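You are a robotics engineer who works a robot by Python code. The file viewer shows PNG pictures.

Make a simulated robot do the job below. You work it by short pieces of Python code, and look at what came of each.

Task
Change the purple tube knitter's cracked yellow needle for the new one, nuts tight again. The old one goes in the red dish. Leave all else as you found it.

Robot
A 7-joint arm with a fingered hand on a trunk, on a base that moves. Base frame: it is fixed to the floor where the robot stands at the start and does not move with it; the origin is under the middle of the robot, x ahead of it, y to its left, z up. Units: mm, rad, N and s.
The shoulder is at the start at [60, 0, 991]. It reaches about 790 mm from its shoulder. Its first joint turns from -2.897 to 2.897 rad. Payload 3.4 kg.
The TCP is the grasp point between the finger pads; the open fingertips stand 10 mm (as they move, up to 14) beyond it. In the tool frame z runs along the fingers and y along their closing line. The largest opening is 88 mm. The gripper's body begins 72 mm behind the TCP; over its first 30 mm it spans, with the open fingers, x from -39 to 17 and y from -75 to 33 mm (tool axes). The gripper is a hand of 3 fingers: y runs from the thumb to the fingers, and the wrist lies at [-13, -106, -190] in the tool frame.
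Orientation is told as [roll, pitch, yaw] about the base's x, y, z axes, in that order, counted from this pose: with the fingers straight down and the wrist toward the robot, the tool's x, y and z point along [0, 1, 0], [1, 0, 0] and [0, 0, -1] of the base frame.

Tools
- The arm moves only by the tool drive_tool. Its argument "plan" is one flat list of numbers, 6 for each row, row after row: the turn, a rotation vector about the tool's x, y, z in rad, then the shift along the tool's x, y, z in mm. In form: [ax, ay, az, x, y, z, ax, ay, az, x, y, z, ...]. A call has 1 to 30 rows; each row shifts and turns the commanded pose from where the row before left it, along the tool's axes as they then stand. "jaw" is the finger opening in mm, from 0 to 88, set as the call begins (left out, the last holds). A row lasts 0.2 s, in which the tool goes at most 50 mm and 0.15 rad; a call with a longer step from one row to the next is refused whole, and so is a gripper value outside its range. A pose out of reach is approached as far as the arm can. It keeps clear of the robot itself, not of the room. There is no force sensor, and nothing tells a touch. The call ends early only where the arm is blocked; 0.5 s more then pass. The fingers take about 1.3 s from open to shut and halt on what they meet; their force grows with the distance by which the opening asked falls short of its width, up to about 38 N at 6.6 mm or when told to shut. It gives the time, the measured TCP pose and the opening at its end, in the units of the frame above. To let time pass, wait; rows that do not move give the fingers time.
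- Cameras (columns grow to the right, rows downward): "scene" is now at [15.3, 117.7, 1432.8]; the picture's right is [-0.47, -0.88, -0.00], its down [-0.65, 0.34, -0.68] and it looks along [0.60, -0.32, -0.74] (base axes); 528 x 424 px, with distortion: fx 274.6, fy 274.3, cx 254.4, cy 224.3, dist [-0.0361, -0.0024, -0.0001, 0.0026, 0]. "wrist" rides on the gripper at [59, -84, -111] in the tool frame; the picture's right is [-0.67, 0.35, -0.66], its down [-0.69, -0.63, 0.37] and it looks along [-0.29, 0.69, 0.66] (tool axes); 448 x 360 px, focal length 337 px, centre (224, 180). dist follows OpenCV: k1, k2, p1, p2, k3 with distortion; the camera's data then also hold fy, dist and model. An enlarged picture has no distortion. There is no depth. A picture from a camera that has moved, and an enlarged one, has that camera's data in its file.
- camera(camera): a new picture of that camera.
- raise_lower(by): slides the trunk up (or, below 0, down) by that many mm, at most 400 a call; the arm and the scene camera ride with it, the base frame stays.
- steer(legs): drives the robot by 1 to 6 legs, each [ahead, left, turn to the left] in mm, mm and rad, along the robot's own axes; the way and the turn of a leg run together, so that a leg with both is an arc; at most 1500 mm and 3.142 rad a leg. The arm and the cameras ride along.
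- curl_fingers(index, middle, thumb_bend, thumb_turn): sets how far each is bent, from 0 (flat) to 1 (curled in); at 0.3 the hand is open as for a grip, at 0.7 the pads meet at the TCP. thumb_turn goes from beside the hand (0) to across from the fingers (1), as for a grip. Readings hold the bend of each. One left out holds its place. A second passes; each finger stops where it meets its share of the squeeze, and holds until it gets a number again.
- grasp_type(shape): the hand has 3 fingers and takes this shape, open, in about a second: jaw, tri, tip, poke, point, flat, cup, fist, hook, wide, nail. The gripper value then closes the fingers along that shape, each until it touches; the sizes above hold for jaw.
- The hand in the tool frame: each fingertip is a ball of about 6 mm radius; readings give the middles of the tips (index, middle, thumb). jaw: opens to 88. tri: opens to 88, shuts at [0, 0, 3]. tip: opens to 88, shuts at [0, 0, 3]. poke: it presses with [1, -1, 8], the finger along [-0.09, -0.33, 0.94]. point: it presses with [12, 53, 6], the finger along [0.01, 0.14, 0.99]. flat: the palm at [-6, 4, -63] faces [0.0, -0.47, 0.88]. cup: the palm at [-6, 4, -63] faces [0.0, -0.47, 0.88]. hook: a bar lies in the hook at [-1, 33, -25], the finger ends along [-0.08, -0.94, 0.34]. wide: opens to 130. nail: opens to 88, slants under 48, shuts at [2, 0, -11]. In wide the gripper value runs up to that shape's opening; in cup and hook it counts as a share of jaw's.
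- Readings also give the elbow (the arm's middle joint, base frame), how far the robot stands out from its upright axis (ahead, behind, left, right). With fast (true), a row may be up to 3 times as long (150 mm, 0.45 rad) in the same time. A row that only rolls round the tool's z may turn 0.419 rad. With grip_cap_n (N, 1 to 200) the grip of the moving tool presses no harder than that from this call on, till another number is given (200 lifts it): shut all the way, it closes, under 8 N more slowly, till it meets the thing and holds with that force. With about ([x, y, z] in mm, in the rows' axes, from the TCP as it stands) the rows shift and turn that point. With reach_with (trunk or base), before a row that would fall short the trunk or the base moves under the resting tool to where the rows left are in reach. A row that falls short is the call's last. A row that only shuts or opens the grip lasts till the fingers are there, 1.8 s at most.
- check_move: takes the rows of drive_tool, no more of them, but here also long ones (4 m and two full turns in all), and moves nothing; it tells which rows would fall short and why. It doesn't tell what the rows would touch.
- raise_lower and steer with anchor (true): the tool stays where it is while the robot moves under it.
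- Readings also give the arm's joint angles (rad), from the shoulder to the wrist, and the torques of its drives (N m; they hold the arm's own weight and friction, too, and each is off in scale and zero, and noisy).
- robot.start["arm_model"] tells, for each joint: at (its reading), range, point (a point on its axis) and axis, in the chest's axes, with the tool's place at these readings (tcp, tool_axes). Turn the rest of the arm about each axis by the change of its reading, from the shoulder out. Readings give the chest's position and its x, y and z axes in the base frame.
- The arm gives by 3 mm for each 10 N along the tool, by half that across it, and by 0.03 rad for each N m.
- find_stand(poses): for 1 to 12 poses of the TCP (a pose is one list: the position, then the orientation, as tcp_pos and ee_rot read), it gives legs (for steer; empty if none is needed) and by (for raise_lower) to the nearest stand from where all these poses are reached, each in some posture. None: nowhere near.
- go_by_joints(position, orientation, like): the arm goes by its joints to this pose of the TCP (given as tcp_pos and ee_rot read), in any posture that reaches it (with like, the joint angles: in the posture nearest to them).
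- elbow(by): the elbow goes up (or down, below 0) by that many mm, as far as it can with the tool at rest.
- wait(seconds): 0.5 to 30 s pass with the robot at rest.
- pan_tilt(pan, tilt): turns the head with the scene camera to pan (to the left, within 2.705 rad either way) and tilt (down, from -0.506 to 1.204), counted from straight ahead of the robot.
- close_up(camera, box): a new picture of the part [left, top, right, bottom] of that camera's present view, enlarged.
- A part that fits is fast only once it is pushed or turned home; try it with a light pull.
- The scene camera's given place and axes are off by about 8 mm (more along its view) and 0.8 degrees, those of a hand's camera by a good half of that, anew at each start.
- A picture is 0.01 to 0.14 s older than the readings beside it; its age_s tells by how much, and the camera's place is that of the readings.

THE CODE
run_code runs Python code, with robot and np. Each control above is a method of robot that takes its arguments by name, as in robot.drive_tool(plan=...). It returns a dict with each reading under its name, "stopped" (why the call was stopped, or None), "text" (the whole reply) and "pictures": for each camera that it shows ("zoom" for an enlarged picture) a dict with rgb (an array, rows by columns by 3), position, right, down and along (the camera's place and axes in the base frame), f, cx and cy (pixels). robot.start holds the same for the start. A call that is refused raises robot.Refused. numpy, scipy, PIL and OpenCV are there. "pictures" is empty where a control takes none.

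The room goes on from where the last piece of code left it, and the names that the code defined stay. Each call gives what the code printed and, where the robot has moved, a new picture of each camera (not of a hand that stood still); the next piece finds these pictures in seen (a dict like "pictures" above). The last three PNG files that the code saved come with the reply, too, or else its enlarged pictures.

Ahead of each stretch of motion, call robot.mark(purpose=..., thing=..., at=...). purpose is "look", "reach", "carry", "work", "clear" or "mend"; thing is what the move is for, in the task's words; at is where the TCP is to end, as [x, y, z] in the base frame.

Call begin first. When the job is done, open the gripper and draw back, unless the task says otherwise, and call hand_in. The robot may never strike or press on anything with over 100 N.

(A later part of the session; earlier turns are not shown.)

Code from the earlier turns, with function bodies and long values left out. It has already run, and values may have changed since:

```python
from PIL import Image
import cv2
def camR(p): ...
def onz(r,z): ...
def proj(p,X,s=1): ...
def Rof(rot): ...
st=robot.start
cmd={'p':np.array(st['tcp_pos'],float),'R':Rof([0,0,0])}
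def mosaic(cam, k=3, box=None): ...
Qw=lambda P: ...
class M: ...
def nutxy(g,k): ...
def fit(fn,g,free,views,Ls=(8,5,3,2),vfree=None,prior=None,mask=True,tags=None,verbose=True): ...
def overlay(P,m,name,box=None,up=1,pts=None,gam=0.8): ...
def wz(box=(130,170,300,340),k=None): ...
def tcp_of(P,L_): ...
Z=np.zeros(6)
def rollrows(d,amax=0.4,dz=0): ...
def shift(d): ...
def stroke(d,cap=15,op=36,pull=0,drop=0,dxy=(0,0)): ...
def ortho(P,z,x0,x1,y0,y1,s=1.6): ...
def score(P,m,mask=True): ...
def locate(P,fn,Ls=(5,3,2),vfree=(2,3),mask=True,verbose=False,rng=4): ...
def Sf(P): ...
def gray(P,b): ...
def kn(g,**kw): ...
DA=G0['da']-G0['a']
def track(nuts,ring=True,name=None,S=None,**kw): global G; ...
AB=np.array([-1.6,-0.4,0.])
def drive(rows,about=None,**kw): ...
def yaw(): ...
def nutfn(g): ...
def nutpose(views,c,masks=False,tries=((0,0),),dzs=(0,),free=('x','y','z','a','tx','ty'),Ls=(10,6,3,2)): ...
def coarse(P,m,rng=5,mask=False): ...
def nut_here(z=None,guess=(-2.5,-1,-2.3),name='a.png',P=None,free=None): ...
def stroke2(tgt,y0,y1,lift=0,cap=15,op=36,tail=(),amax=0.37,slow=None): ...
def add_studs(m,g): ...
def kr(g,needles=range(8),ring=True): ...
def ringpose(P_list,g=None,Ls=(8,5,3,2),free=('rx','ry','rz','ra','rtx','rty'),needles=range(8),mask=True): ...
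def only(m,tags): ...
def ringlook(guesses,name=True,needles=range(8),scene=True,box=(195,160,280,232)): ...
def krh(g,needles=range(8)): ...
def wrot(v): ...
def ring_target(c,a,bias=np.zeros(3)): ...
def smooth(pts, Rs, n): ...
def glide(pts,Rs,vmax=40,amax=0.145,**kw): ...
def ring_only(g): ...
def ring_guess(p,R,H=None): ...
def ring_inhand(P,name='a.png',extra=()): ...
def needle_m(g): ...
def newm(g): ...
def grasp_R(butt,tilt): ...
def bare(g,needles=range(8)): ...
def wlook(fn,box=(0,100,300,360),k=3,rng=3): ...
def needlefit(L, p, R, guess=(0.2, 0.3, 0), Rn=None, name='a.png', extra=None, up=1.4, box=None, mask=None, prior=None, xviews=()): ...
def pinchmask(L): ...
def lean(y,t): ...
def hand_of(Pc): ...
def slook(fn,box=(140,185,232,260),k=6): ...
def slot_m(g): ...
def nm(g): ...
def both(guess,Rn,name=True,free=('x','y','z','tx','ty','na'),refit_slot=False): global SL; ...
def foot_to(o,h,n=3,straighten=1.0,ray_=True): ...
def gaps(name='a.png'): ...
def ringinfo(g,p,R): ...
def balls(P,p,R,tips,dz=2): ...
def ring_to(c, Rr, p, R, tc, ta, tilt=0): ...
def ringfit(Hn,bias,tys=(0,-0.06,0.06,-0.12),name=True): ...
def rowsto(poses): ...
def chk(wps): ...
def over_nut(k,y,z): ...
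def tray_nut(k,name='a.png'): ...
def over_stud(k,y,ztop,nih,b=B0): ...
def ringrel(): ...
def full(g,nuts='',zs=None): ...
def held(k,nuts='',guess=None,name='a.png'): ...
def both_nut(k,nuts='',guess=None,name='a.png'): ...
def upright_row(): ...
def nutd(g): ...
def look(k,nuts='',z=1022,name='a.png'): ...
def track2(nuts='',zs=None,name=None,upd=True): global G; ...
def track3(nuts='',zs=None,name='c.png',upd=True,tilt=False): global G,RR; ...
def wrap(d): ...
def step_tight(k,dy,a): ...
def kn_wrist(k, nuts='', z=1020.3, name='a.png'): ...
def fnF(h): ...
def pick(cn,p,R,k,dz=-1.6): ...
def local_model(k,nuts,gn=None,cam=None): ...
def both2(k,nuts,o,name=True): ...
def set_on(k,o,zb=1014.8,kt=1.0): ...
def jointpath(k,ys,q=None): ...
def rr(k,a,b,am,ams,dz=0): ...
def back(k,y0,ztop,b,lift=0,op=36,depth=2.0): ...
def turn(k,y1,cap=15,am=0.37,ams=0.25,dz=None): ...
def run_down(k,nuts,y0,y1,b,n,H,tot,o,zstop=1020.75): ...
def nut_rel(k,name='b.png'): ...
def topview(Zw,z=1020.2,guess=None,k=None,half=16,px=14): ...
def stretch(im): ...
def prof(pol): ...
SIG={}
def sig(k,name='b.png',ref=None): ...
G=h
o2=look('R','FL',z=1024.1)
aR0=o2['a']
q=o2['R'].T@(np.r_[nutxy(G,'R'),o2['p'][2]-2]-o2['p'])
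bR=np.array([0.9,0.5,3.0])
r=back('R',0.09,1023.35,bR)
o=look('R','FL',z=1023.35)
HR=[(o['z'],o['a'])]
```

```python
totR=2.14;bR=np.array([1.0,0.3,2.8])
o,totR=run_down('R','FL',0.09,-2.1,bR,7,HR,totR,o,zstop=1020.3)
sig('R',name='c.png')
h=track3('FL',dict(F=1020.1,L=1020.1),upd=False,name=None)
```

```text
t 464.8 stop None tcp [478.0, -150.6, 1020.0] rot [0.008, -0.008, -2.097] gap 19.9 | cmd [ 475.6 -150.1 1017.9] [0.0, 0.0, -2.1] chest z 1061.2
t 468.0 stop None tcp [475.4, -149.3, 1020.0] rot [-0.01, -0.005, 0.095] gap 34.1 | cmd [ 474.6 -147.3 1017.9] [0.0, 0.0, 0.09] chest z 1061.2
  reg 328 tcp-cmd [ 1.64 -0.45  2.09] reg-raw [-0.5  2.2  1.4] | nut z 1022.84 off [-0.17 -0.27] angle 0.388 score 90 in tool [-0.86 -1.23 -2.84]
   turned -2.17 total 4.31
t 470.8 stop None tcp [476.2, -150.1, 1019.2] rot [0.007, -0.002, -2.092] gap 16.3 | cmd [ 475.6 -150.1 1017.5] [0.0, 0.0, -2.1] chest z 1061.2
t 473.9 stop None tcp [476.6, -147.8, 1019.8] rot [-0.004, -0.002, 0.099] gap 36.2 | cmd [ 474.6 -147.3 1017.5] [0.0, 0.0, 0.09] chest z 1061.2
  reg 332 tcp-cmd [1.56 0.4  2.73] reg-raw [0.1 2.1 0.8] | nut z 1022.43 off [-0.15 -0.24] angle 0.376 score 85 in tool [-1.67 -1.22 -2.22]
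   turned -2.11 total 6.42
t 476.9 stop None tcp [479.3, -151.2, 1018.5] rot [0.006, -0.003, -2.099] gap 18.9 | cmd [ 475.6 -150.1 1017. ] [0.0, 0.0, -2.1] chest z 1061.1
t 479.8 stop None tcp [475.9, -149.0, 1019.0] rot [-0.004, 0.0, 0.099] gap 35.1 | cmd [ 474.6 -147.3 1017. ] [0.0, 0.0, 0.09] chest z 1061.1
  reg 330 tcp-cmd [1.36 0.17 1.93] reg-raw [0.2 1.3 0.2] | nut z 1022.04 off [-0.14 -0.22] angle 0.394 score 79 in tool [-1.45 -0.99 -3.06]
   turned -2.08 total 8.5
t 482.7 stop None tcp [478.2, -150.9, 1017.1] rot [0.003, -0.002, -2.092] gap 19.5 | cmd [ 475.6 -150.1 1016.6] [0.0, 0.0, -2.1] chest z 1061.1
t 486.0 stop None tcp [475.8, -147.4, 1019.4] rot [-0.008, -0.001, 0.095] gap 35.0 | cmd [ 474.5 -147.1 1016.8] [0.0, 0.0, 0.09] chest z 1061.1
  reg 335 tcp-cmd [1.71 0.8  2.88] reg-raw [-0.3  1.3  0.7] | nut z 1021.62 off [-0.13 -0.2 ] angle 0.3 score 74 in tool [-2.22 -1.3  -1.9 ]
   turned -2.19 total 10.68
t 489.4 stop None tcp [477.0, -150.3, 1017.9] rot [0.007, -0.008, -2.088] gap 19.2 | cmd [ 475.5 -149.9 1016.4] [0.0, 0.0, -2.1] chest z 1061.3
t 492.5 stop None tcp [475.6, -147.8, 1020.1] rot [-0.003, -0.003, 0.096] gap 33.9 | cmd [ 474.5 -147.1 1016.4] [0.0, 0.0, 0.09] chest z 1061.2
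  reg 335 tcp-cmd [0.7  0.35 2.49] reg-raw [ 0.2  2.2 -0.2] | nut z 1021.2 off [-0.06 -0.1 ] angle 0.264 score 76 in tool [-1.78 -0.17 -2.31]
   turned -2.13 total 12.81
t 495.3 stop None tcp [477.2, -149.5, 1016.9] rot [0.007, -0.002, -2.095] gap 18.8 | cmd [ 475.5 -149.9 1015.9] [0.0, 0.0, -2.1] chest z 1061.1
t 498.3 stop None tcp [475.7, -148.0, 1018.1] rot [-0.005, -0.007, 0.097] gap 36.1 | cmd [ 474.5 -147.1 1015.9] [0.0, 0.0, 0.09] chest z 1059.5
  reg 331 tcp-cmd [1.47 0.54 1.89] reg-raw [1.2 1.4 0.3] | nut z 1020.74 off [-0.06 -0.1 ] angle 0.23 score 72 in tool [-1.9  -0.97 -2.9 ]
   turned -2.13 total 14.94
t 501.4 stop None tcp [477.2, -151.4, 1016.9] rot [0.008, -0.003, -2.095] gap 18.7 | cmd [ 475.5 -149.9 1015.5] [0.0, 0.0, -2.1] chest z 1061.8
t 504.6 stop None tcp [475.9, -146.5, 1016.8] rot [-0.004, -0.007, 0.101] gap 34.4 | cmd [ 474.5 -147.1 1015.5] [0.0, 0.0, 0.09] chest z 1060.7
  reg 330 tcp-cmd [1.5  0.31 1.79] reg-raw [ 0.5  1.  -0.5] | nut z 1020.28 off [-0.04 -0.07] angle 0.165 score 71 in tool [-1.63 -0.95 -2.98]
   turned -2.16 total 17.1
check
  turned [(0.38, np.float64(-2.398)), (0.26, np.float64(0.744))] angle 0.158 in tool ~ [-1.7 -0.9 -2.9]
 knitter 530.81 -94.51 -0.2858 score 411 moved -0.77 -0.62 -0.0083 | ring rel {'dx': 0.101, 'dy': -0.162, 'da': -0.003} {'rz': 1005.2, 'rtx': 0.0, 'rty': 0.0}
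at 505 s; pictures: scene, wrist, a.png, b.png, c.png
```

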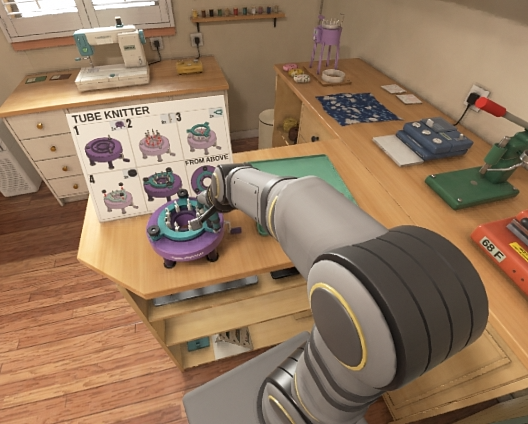

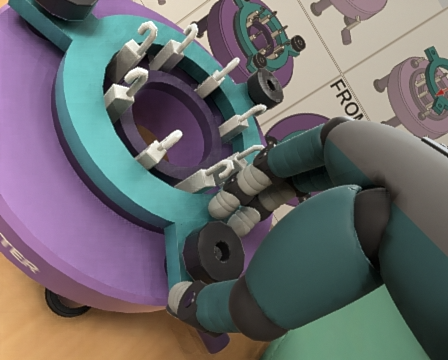

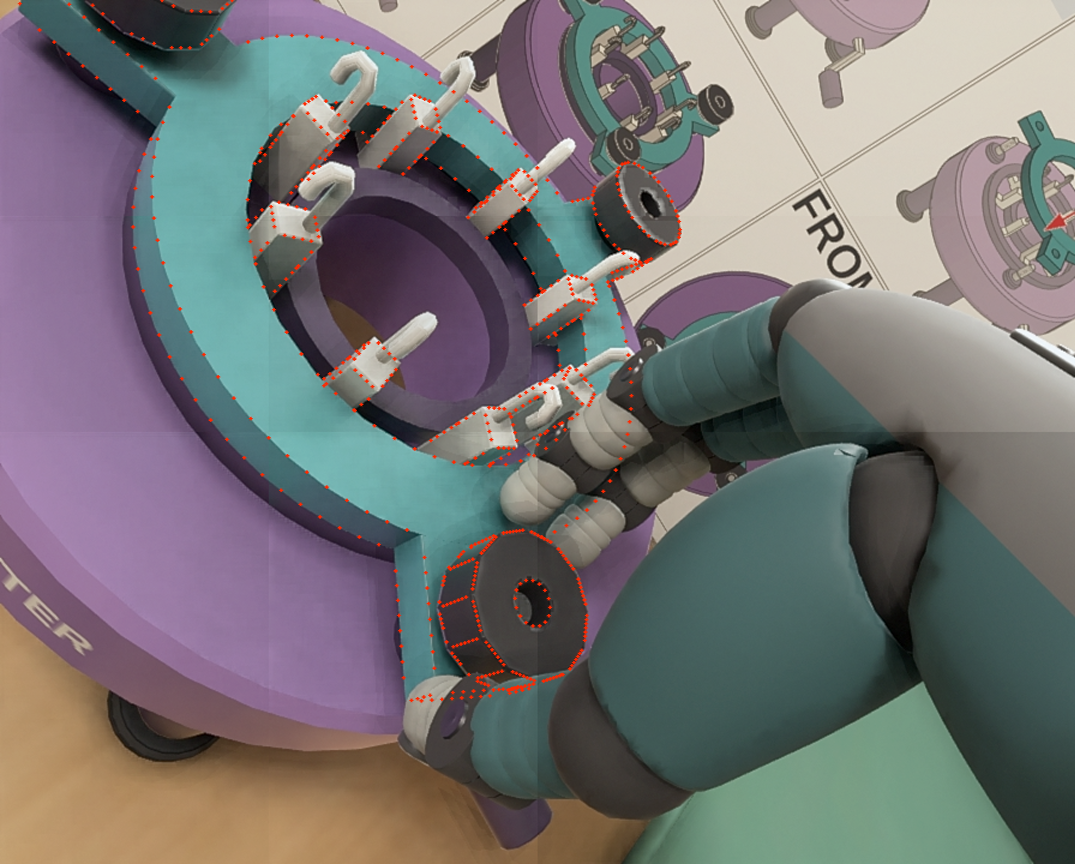

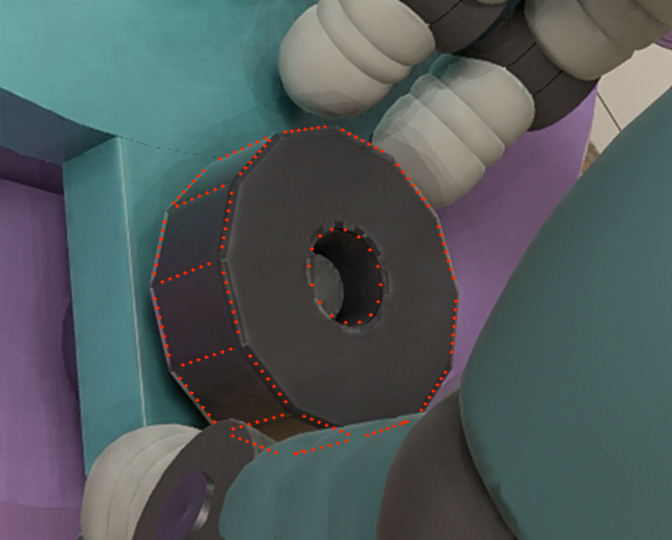

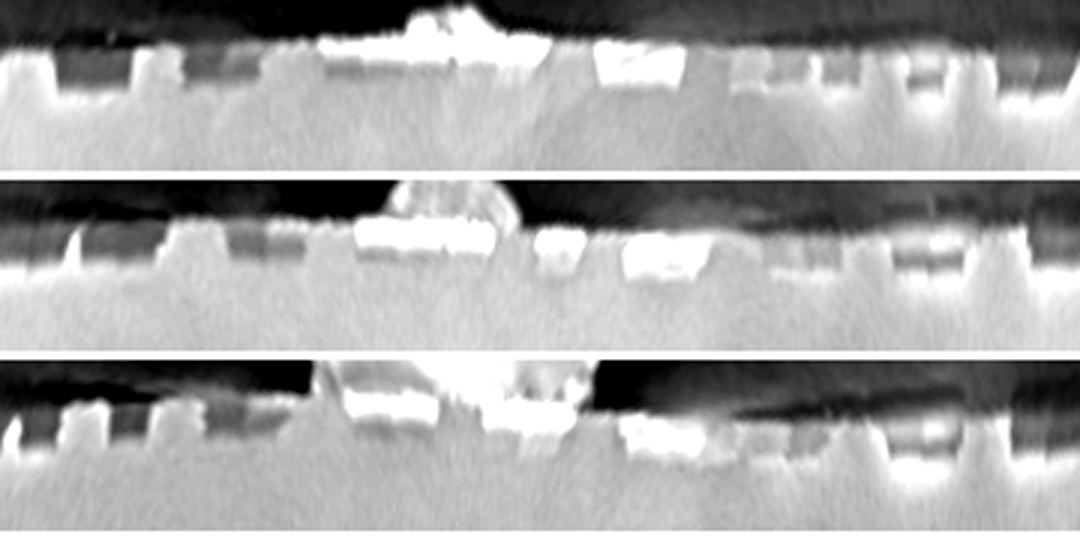

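```python
r=turn('R',-2.1,cap=20);print(r['fingertips'])
sig('R',name=None)
old=nutxy(G,'R').copy();G=h;dG=nutxy(G,'R')-old;print(dG)
bR=np.array([1.3,0.4,2.2])+np.r_[dG,0]
r=back('R',0.08,1019.9,bR,op=35,depth=2.0)
sig('R',name='c.png');o=look('R','FL',z=1019.9)
h=track3('FL',dict(F=1020.1,L=1020.1),upd=False,name=None)
```

```text
t 507.4 stop None tcp [477.0, -150.6, 1016.3] rot [0.006, -0.006, -2.089] gap 19.2 | cmd [ 475.5 -149.9 1015.1] [0.0, 0.0, -2.1] chest z 1061.3
[[6.0, 13.5, 2.7], [-9.0, 16.9, 4.2], [-1.7, -15.7, 2.1]]
  turned [(0.51, np.float64(-2.109)), (0.26, np.float64(-0.538))] angle 0.143 in tool ~ [-2.3 -0.5 -3.3]
[-1.22 -0.15]
t 510.6 stop None tcp [476.5, -147.6, 1017.9] rot [-0.005, -0.011, 0.087] gap 35.3 | cmd [ 474.3 -147.2 1015.7] [0.0, 0.0, 0.08] chest z 1061.7
  turned [(0.14, np.float64(0.007)), (0.06, np.float64(-2.087))] angle 0.15 in tool ~ [-1.4 -1.5 -2.1]
  reg 326 tcp-cmd [ 1.52 -0.11  1.78] reg-raw [0.6 0.  0.2] | nut z 1020.03 off [-0.07 -0.11] angle 0.146 score 68 in tool [-1.22 -1.87 -2.57]
 knitter 530.58 -94.58 -0.2896 score 406 moved -0.23 -0.07 -0.0038 | ring rel {'dx': -0.065, 'dy': -0.031, 'da': -0.005} {'rz': 1005.2, 'rtx': 0.0, 'rty': 0.0}
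at 511 s; pictures: scene, wrist, c.png, a.png, b.png
```

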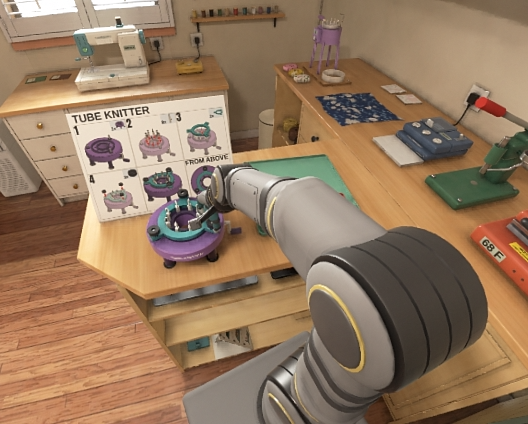

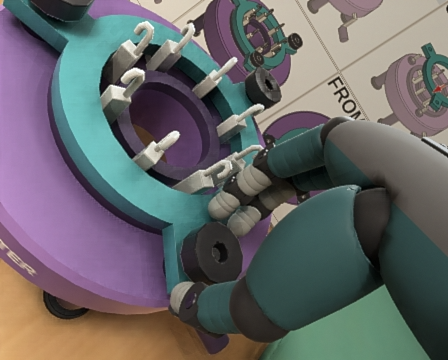

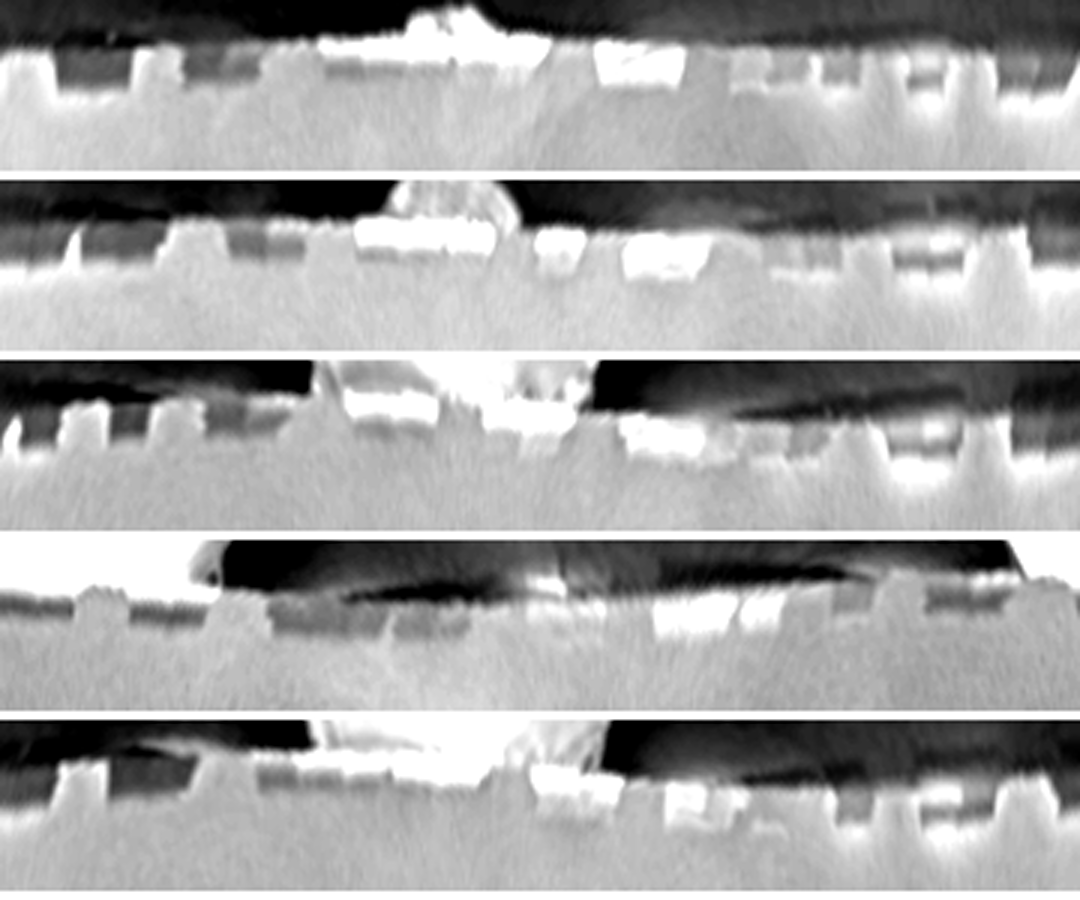

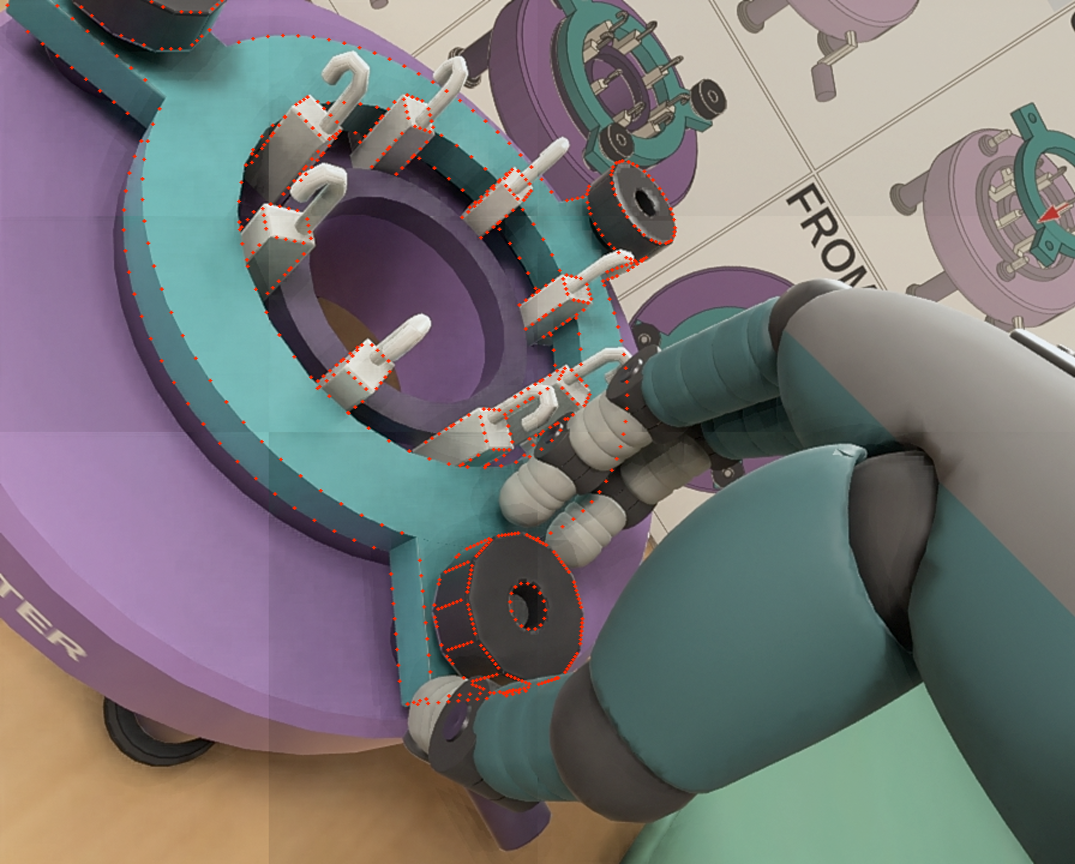

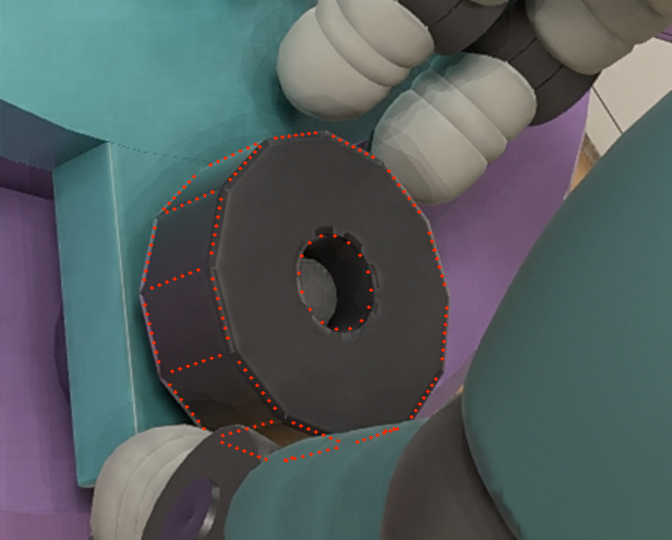

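```python
G=h
r=drive([Z+shift([-0.6,0,0])]+rollrows(-0.35,0.18),about=AB,jaw=0,grip_cap_n=30);print(r['fingertips']);sig('R',name=None)
r=drive(rollrows(-0.25,0.16),about=AB);print(r['fingertips']);sig('R',name='c.png')
h=track3('FL',dict(F=1020.1,L=1020.1),upd=False,name=None)
```

```text
t 512.9 stop None tcp [475.4, -146.5, 1015.2] rot [-0.001, -0.002, -0.255] gap 16.3 | cmd [ 474.2 -147.4 1015.7] [0.0, 0.0, -0.27] chest z 1061.7
[[5.1, 14.0, 3.6], [-8.7, 15.4, 3.1], [-5.4, -17.9, 1.3]]
  turned [(0.44, np.float64(-0.16)), (0.22, np.float64(-1.73))] angle 0.514 in tool ~ [-2.  -0.7 -3.1]
t 514.4 stop None tcp [476.2, -148.6, 1017.0] rot [-0.002, -0.009, -0.506] gap 16.6 | cmd [ 474.5 -147.6 1015.7] [0.0, 0.0, -0.52] chest z 1061.7
[[5.1, 14.0, 3.6], [-8.7, 15.4, 3.1], [-2.7, -16.6, 2.3]]
  turned [(0.66, np.float64(-0.308)), (0.5, np.float64(-1.879))] angle 0.206 in tool ~ [-1.3 -0.8 -2.8]
 knitter 530.79 -94.17 -0.2832 score 312 moved 0.21 0.41 0.0064 | ring rel {'dx': -0.235, 'dy': -0.312, 'da': -0.012} {'rz': 1005.2, 'rtx': 0.0, 'rty': 0.0}
at 514 s; pictures: scene, wrist, c.png
```

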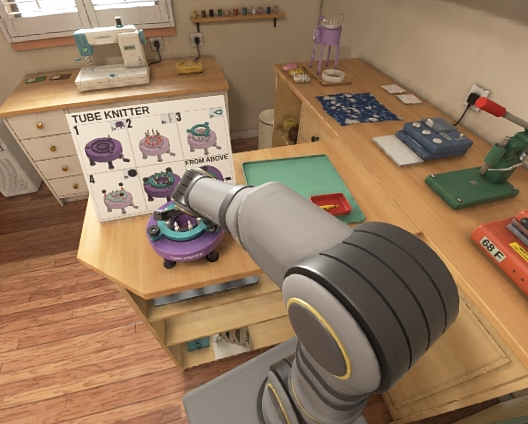

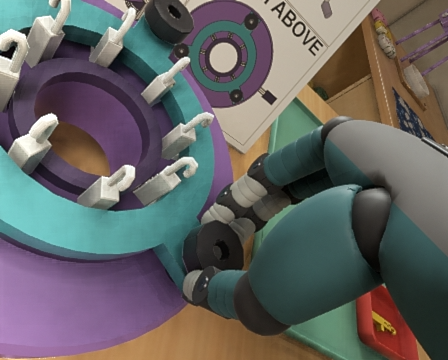

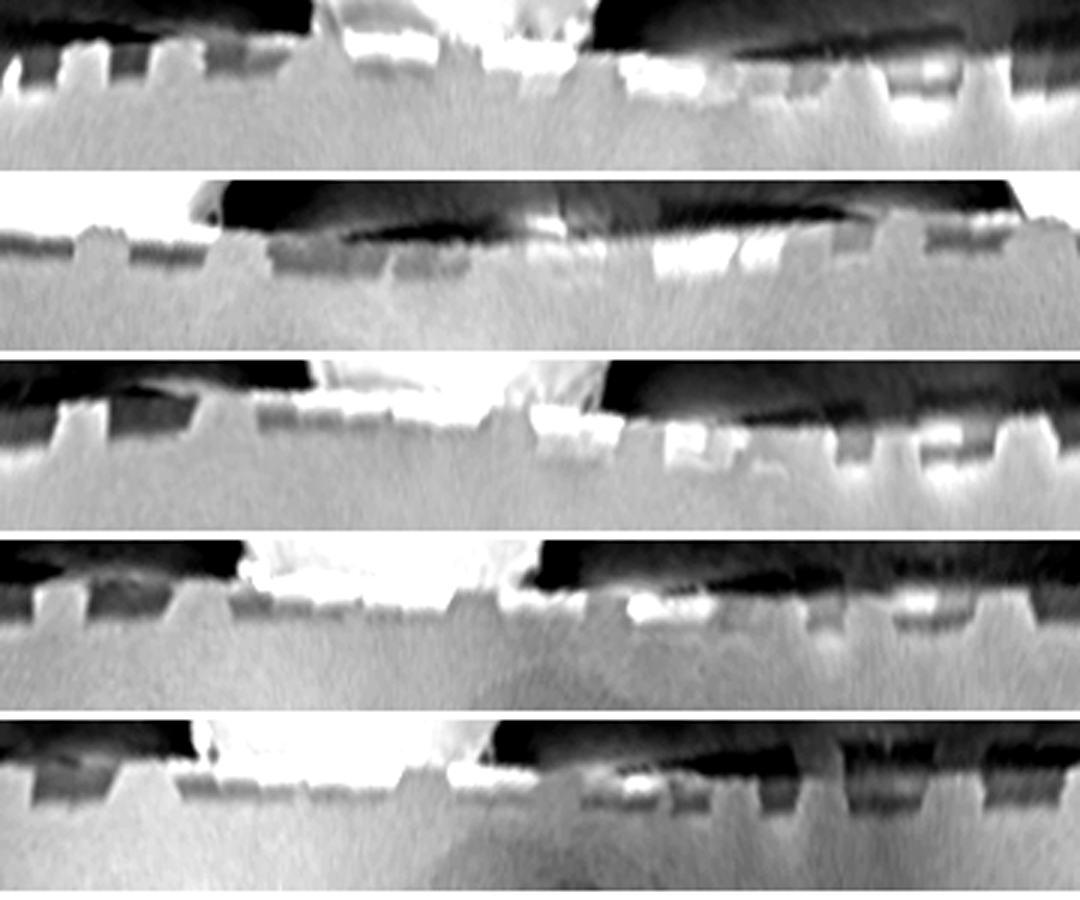

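```python
def kn_rot(k='R',nuts='FL'):
    P=Qw(mosaic('wrist',2));fn=lambda h:full(h,nuts);best=None
    for da in (0,-0.02,-0.04):
        h=dict(G);h['a']+=da
        h,_=fit(fn,h,['cx','cy','a'],[P],Ls=(14,8,5,3,2),verbose=False);sc=score(P,fn(h))
        if best is None or sc>best[0]: best=(sc,h)
    return best[1]['a'],round(best[0])
ka0=kn_rot();print(ka0)
def tight_step(k,dy):
    r=drive(rollrows(dy,0.17),about=AB);print(r['fingertips']);d=sig(k,name='c.png')
    Zw=Qw(wz((160,195,280,305)));p,R=hand_of(Zw);g,_,_=topview(Zw,half=2,px=2);return d,(R.T@(np.array([g['x'],g['y'],g['z']])-p))
for i in range(3):
    d,it=tight_step('R',-0.2);ka=kn_rot();print('   knitter',round(ka[0]-ka0[0],3),ka[1])
    if it[0]<-4.2 or ka[0]-ka0[0]<-0.02 or st['finger_gap']<14.2 or st['fingertips'][2][2]<0.3 or d>-0.06: break
```

```text
(np.float64(-0.29075848965315376), 242)
t 515.4 stop None tcp [476.5, -148.9, 1017.2] rot [-0.001, -0.005, -0.702] gap 16.5 | cmd [ 474.7 -147.9 1015.7] [0.0, 0.0, -0.72] chest z 1061.7
[[5.1, 14.0, 3.6], [-8.7, 15.4, 3.1], [-2.2, -16.8, 2.1]]
  turned [(0.85, np.float64(-0.191)), (0.48, np.float64(-1.762))] angle 0.016 in tool ~ [-1.1 -0.8 -2.7]
   knitter -0.007 225
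t 516.4 stop None tcp [477.2, -150.4, 1018.3] rot [0.002, -0.01, -0.91] gap 7.3 | cmd [ 474.9 -148.2 1015.7] [0.0, 0.0, -0.92] chest z 1061.9
[[4.3, -1.1, -0.9], [-9.7, 5.2, 1.1], [11.9, 10.4, -7.2]]
  turned [(0.33, np.float64(-2.578)), (0.11, np.float64(-1.007))] angle 0.056 in tool ~ [-5.9 -2.  -4.2]
   knitter -0.018 52
at 517 s; pictures: scene, wrist, c.png
```

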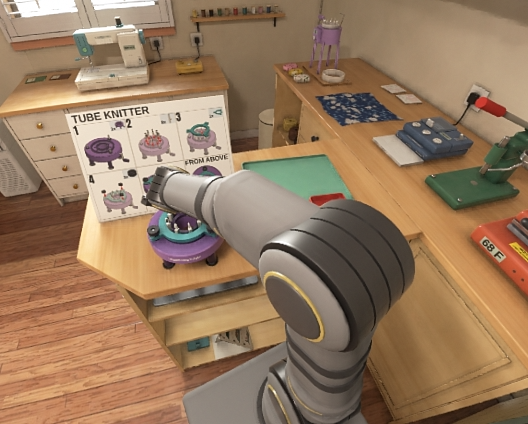

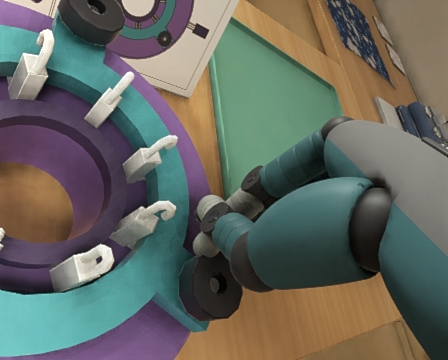

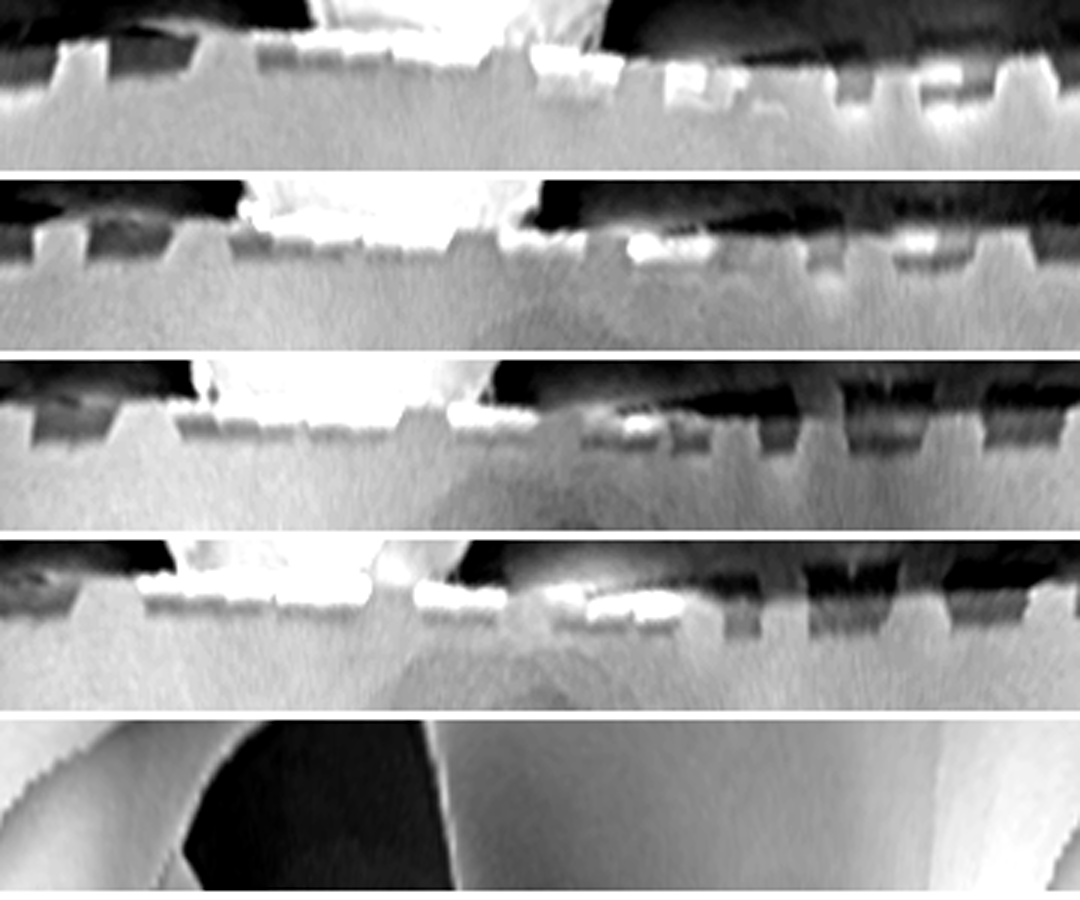

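```python
robot.mark(purpose='mend',thing='nut',at=[478,-150,1050])
SIG['R'].pop()
P=Qw(mosaic('wrist',2));p,R=hand_of(P)
uv=np.array([218.5,285])*2+[P['cx']-448,P['cy']-360];d=camR(P)@np.array([(uv[0]-P['cx'])/P['f'],(uv[1]-P['cy'])/P['f'],1]);c=onz((P['position'],d),1020.0);print('nut',c,'in tool',R.T@(c-p))
def fnR(h): return full(h,'FLR')
res=[]
for a in np.arange(-0.5,-0.1,0.03):
    h=dict(G);h['a']=a;d=c[:2]-nutxy(h,'R');h['cx']+=d[0];h['cy']+=d[1]
    h,_=fit(fnR,h,['cx','cy','a'],[P],Ls=(12,8,5,3,2),verbose=False,tags=['ring','needle']);res.append((score(P,fnR(h)),h))
res.sort(key=lambda x:-x[0])
for sc,h in res[:3]: print(round(sc),h['cx'],h['cy'],h['a'])
h=res[0][1];overlay(P,fnR(h),'a.png',up=1.2)
def topview_at(Zw,c,px=28,half=8):
    d=coarse(Zw,nutfn(dict(x=c[0],y=c[1],z=c[2],a=0,tx=0,ty=0)),rng=3);c=onz((Zw['position'],c+d-Zw['position']),c[2]);best=None
    for a in np.arange(6)*np.pi/36:
        g,_=fit(nutd,dict(x=c[0],y=c[1],z=c[2],a=a),['x','y','a'],[Zw],Ls=(8,5,3,2),mask=False,verbose=False);sc=score(Zw,nutd(g),False)
        if best is None or sc>best[0]: best=(sc,g)
    g=best[1];th=np.linspace(0,2*np.pi,360,endpoint=False);rs=np.linspace(3.6,6.4,57)
    pts=np.array([[g['x']+r_*np.cos(t_),g['y']+r_*np.sin(t_),g['z']] for r_ in rs for t_ in th]);uv=proj(Zw,pts).reshape(len(rs),len(th),2).astype(np.float32)
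    return g,cv2.remap(np.asarray(Zw['rgb'],np.uint8),uv[...,0],uv[...,1],cv2.INTER_CUBIC)
Zw=Qw(wz((160,235,280,345)));g,pol=topview_at(Zw,c);print(g['a']%(np.pi/6));SIG['R'].append((g['a']%(np.pi/6),pol))
Image.fromarray(cv2.resize(np.vstack(sum([[stretch(q[1]),np.full((3,360),255,np.uint8)] for q in SIG['R'][-3:]],[])),None,fx=3,fy=3,interpolation=cv2.INTER_CUBIC)).save('b.png')
overlay(Zw,nutd(g),'c.png',up=1.6)
```

```text
nut [ 463.05 -144.39 1020.  ] in tool [ -7.49 -14.06  -1.89]
174 525.3959076800384 -96.26566214809236 -0.39407420291919615
173 525.4043176088082 -96.27620930747146 -0.3935789391799763
173 525.4047551802021 -96.27903420210843 -0.3934762414839308
0.4967402639581562
at 517 s; pictures: a.png, b.png, c.png
```

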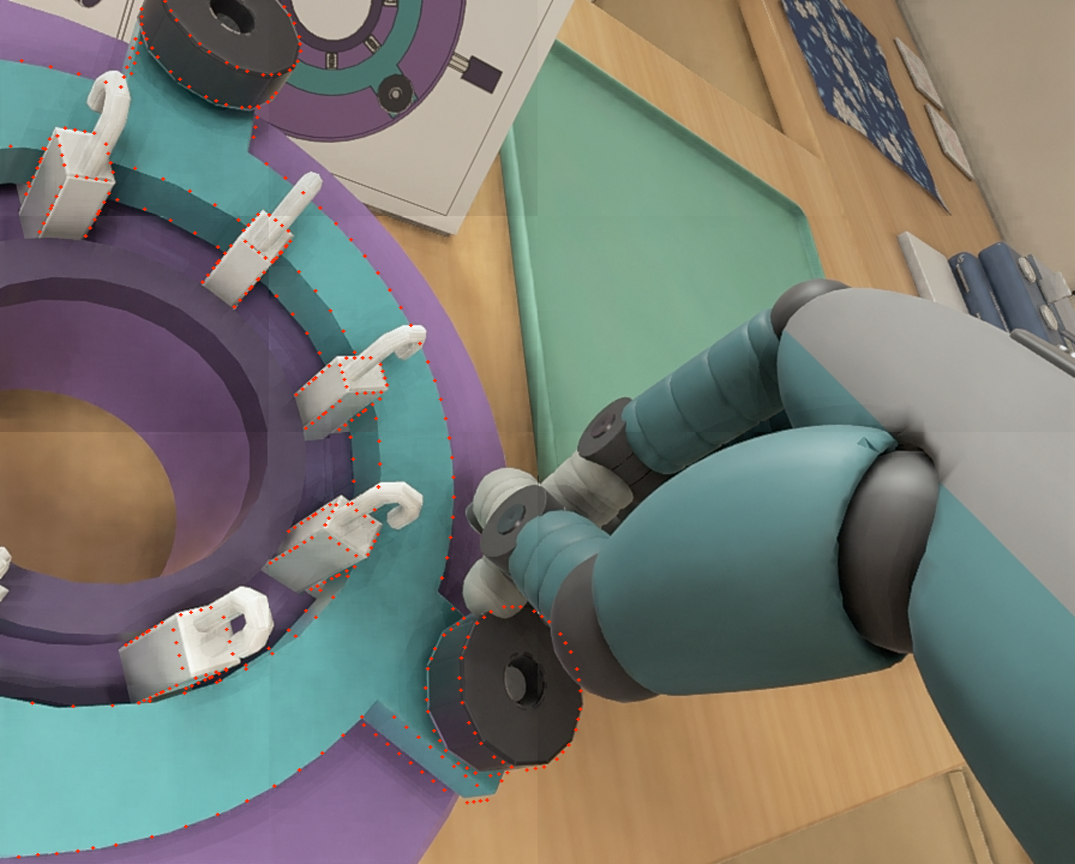

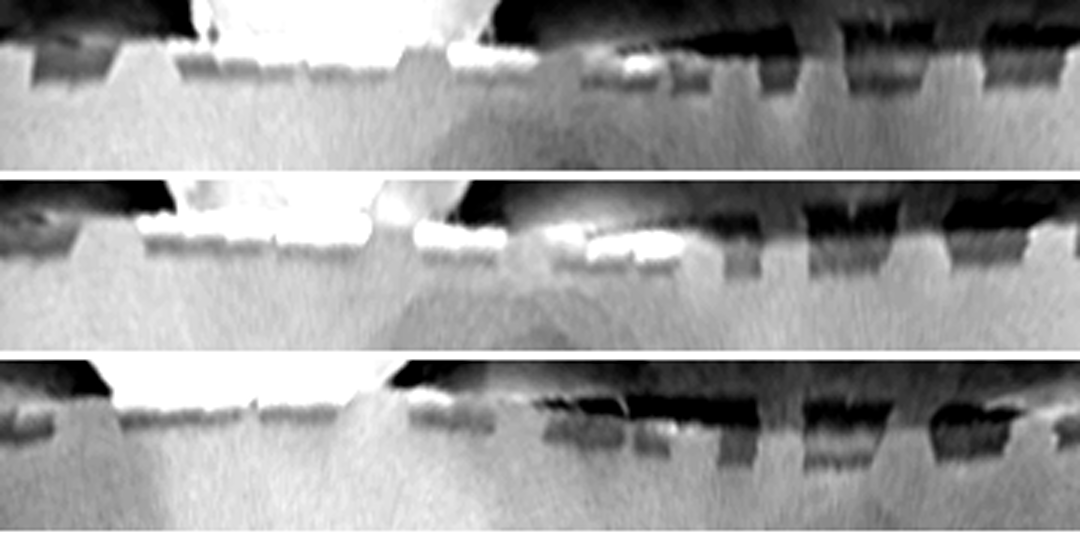

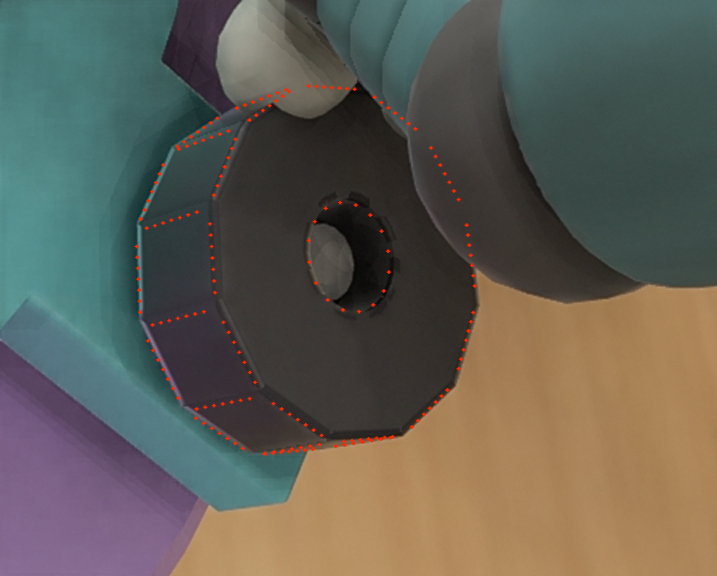

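```python
G.update(cx=h['cx'],cy=h['cy'],a=h['a']);G['da']=G['a']+DA
robot.mark(purpose='mend',thing='nut',at=[float(x) for x in np.r_[nutxy(G,'R'),1018]])
r=drive([shift([0,0,7]),shift([0,0,8])])
h=track3('FLR',dict(F=1020.1,L=1020.1,R=1020.0),upd=False,name='c.png')
P=Qw(mosaic('wrist',2));hw,_=fit(fnR,G,['cx','cy','a'],[P],Ls=(14,8,5,3,2),verbose=True,tags=['ring','needle']);print(score(P,fnR(hw)),nutxy(hw,'R'),nutxy(h,'R'))
overlay(P,fnR(hw),'a.png',up=1.2)
```

```text
t 519.0 stop None tcp [475.8, -150.0, 1031.1] rot [0.0, -0.006, -0.909] gap 0.0 | cmd [ 474.9 -148.2 1030.7] [0.0, 0.0, -0.92] chest z 1061.2
 knitter 523.17 -95.77 -0.4009 score 361 moved -2.23 0.49 -0.0068 | ring rel {'dx': -0.051, 'dy': -0.038, 'da': -0.006} {'rz': 1005.2, 'rtx': 0.0, 'rty': 0.0}
n [302] med px 0.8 {'cx': 523.119, 'cy': -96.296, 'a': -0.407}
170.71566385218574 [ 460.27 -143.14] [ 460.59 -142.98]
at 519 s; pictures: scene, wrist, c.png, a.png
```

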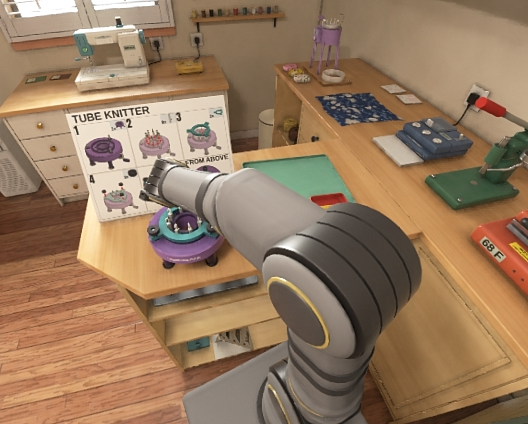

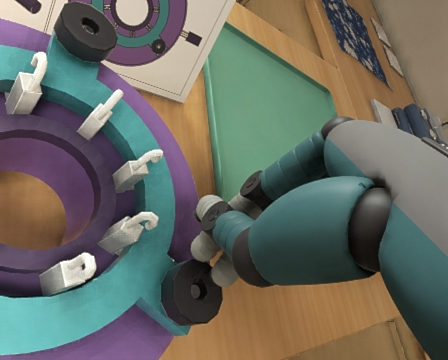

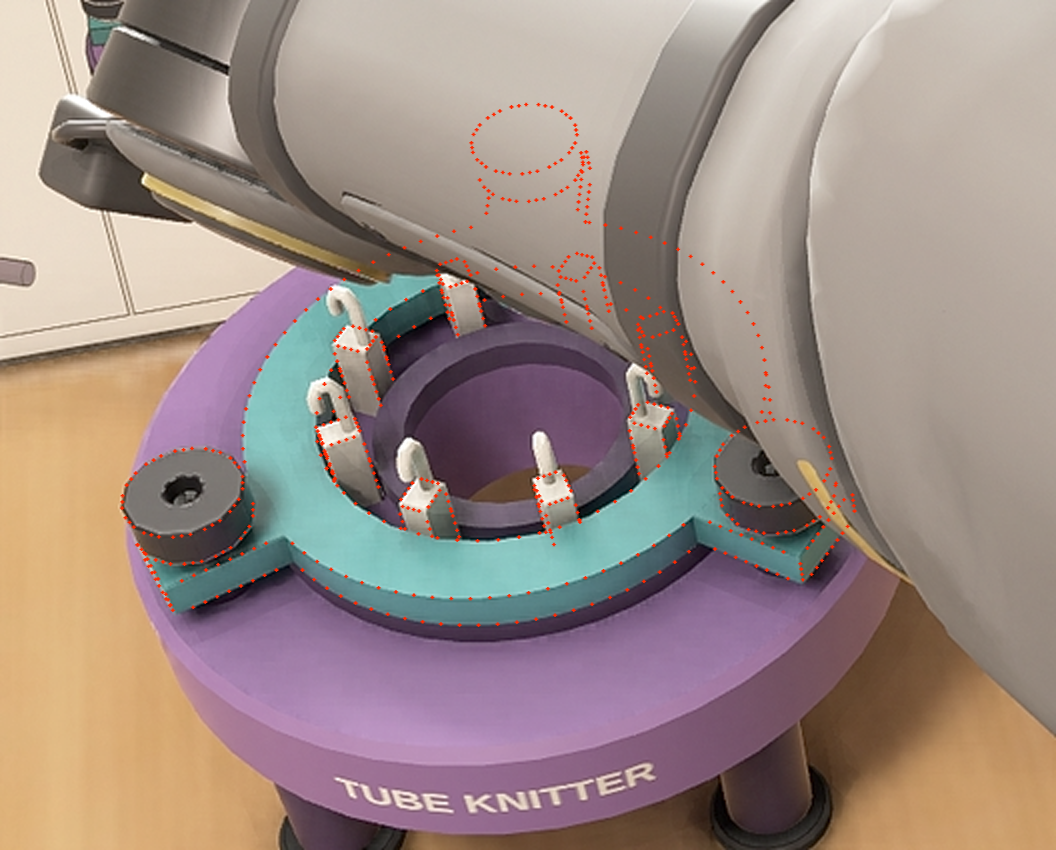

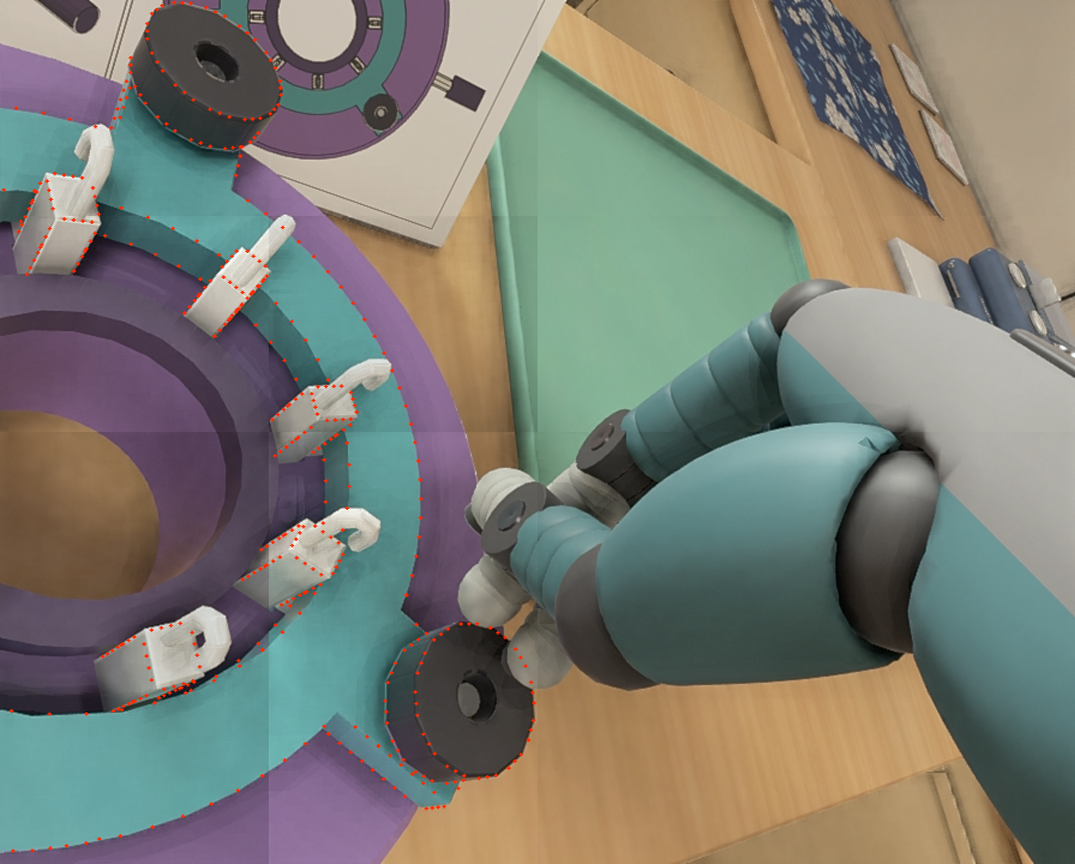

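```python
G=h;yq=-0.45;bR=np.array([1.3,0.0,1.6])
tg=np.r_[nutxy(G,'R'),1020.0-2.6]-bR-Rof([0,0,yq])@AB
p0=cmd['p'].copy();mid=np.r_[tg[:2],1033.5]
rows=rowsto([(p0+[0,0,4],cmd['R'],1),(p0+[0,0,4.01],cmd['R'],1),(mid,Rof([0,0,yq]),4),(tg+[0,0,5],Rof([0,0,yq]),1),(tg,Rof([0,0,yq]),1)])
r=drive(rows[:6],jaw=37);print(r['fingertips'])
if r['finger_gap']>33: 
    r=drive(rows[6:]);sig('R',name='c.png');o=look('R','FL',z=1019.9)
```

```text
t 520.8 stop None tcp [462.1, -141.9, 1034.9] rot [-0.002, -0.009, -0.441] gap 36.2 | cmd [ 460.3 -141.7 1033.5] [0.0, 0.0, -0.45] chest z 1060.8
[[5.2, 24.0, 4.3], [-9.7, 26.1, 3.3], [0.1, -24.1, 2.1]]
t 521.7 stop None tcp [460.5, -141.9, 1017.2] rot [-0.002, -0.009, -0.443] gap 36.2 | cmd [ 460.3 -141.7 1015.8] [0.0, 0.0, -0.45] chest z 1060.8
  turned [(0.3, np.float64(-0.06)), (0.23, np.float64(0.988))] angle 0.437 in tool ~ [-0.2 -0.7 -2.8]
  reg 301 tcp-cmd [ 0.43 -0.75  2.13] reg-raw [-0.2  0.3  0.6] | nut z 1019.94 off [-0.24 -0.13] angle 0.428 score 110 in tool [-0.77 -0.09 -2.  ]
at 522 s; pictures: scene, wrist, c.png, a.png, b.png
```

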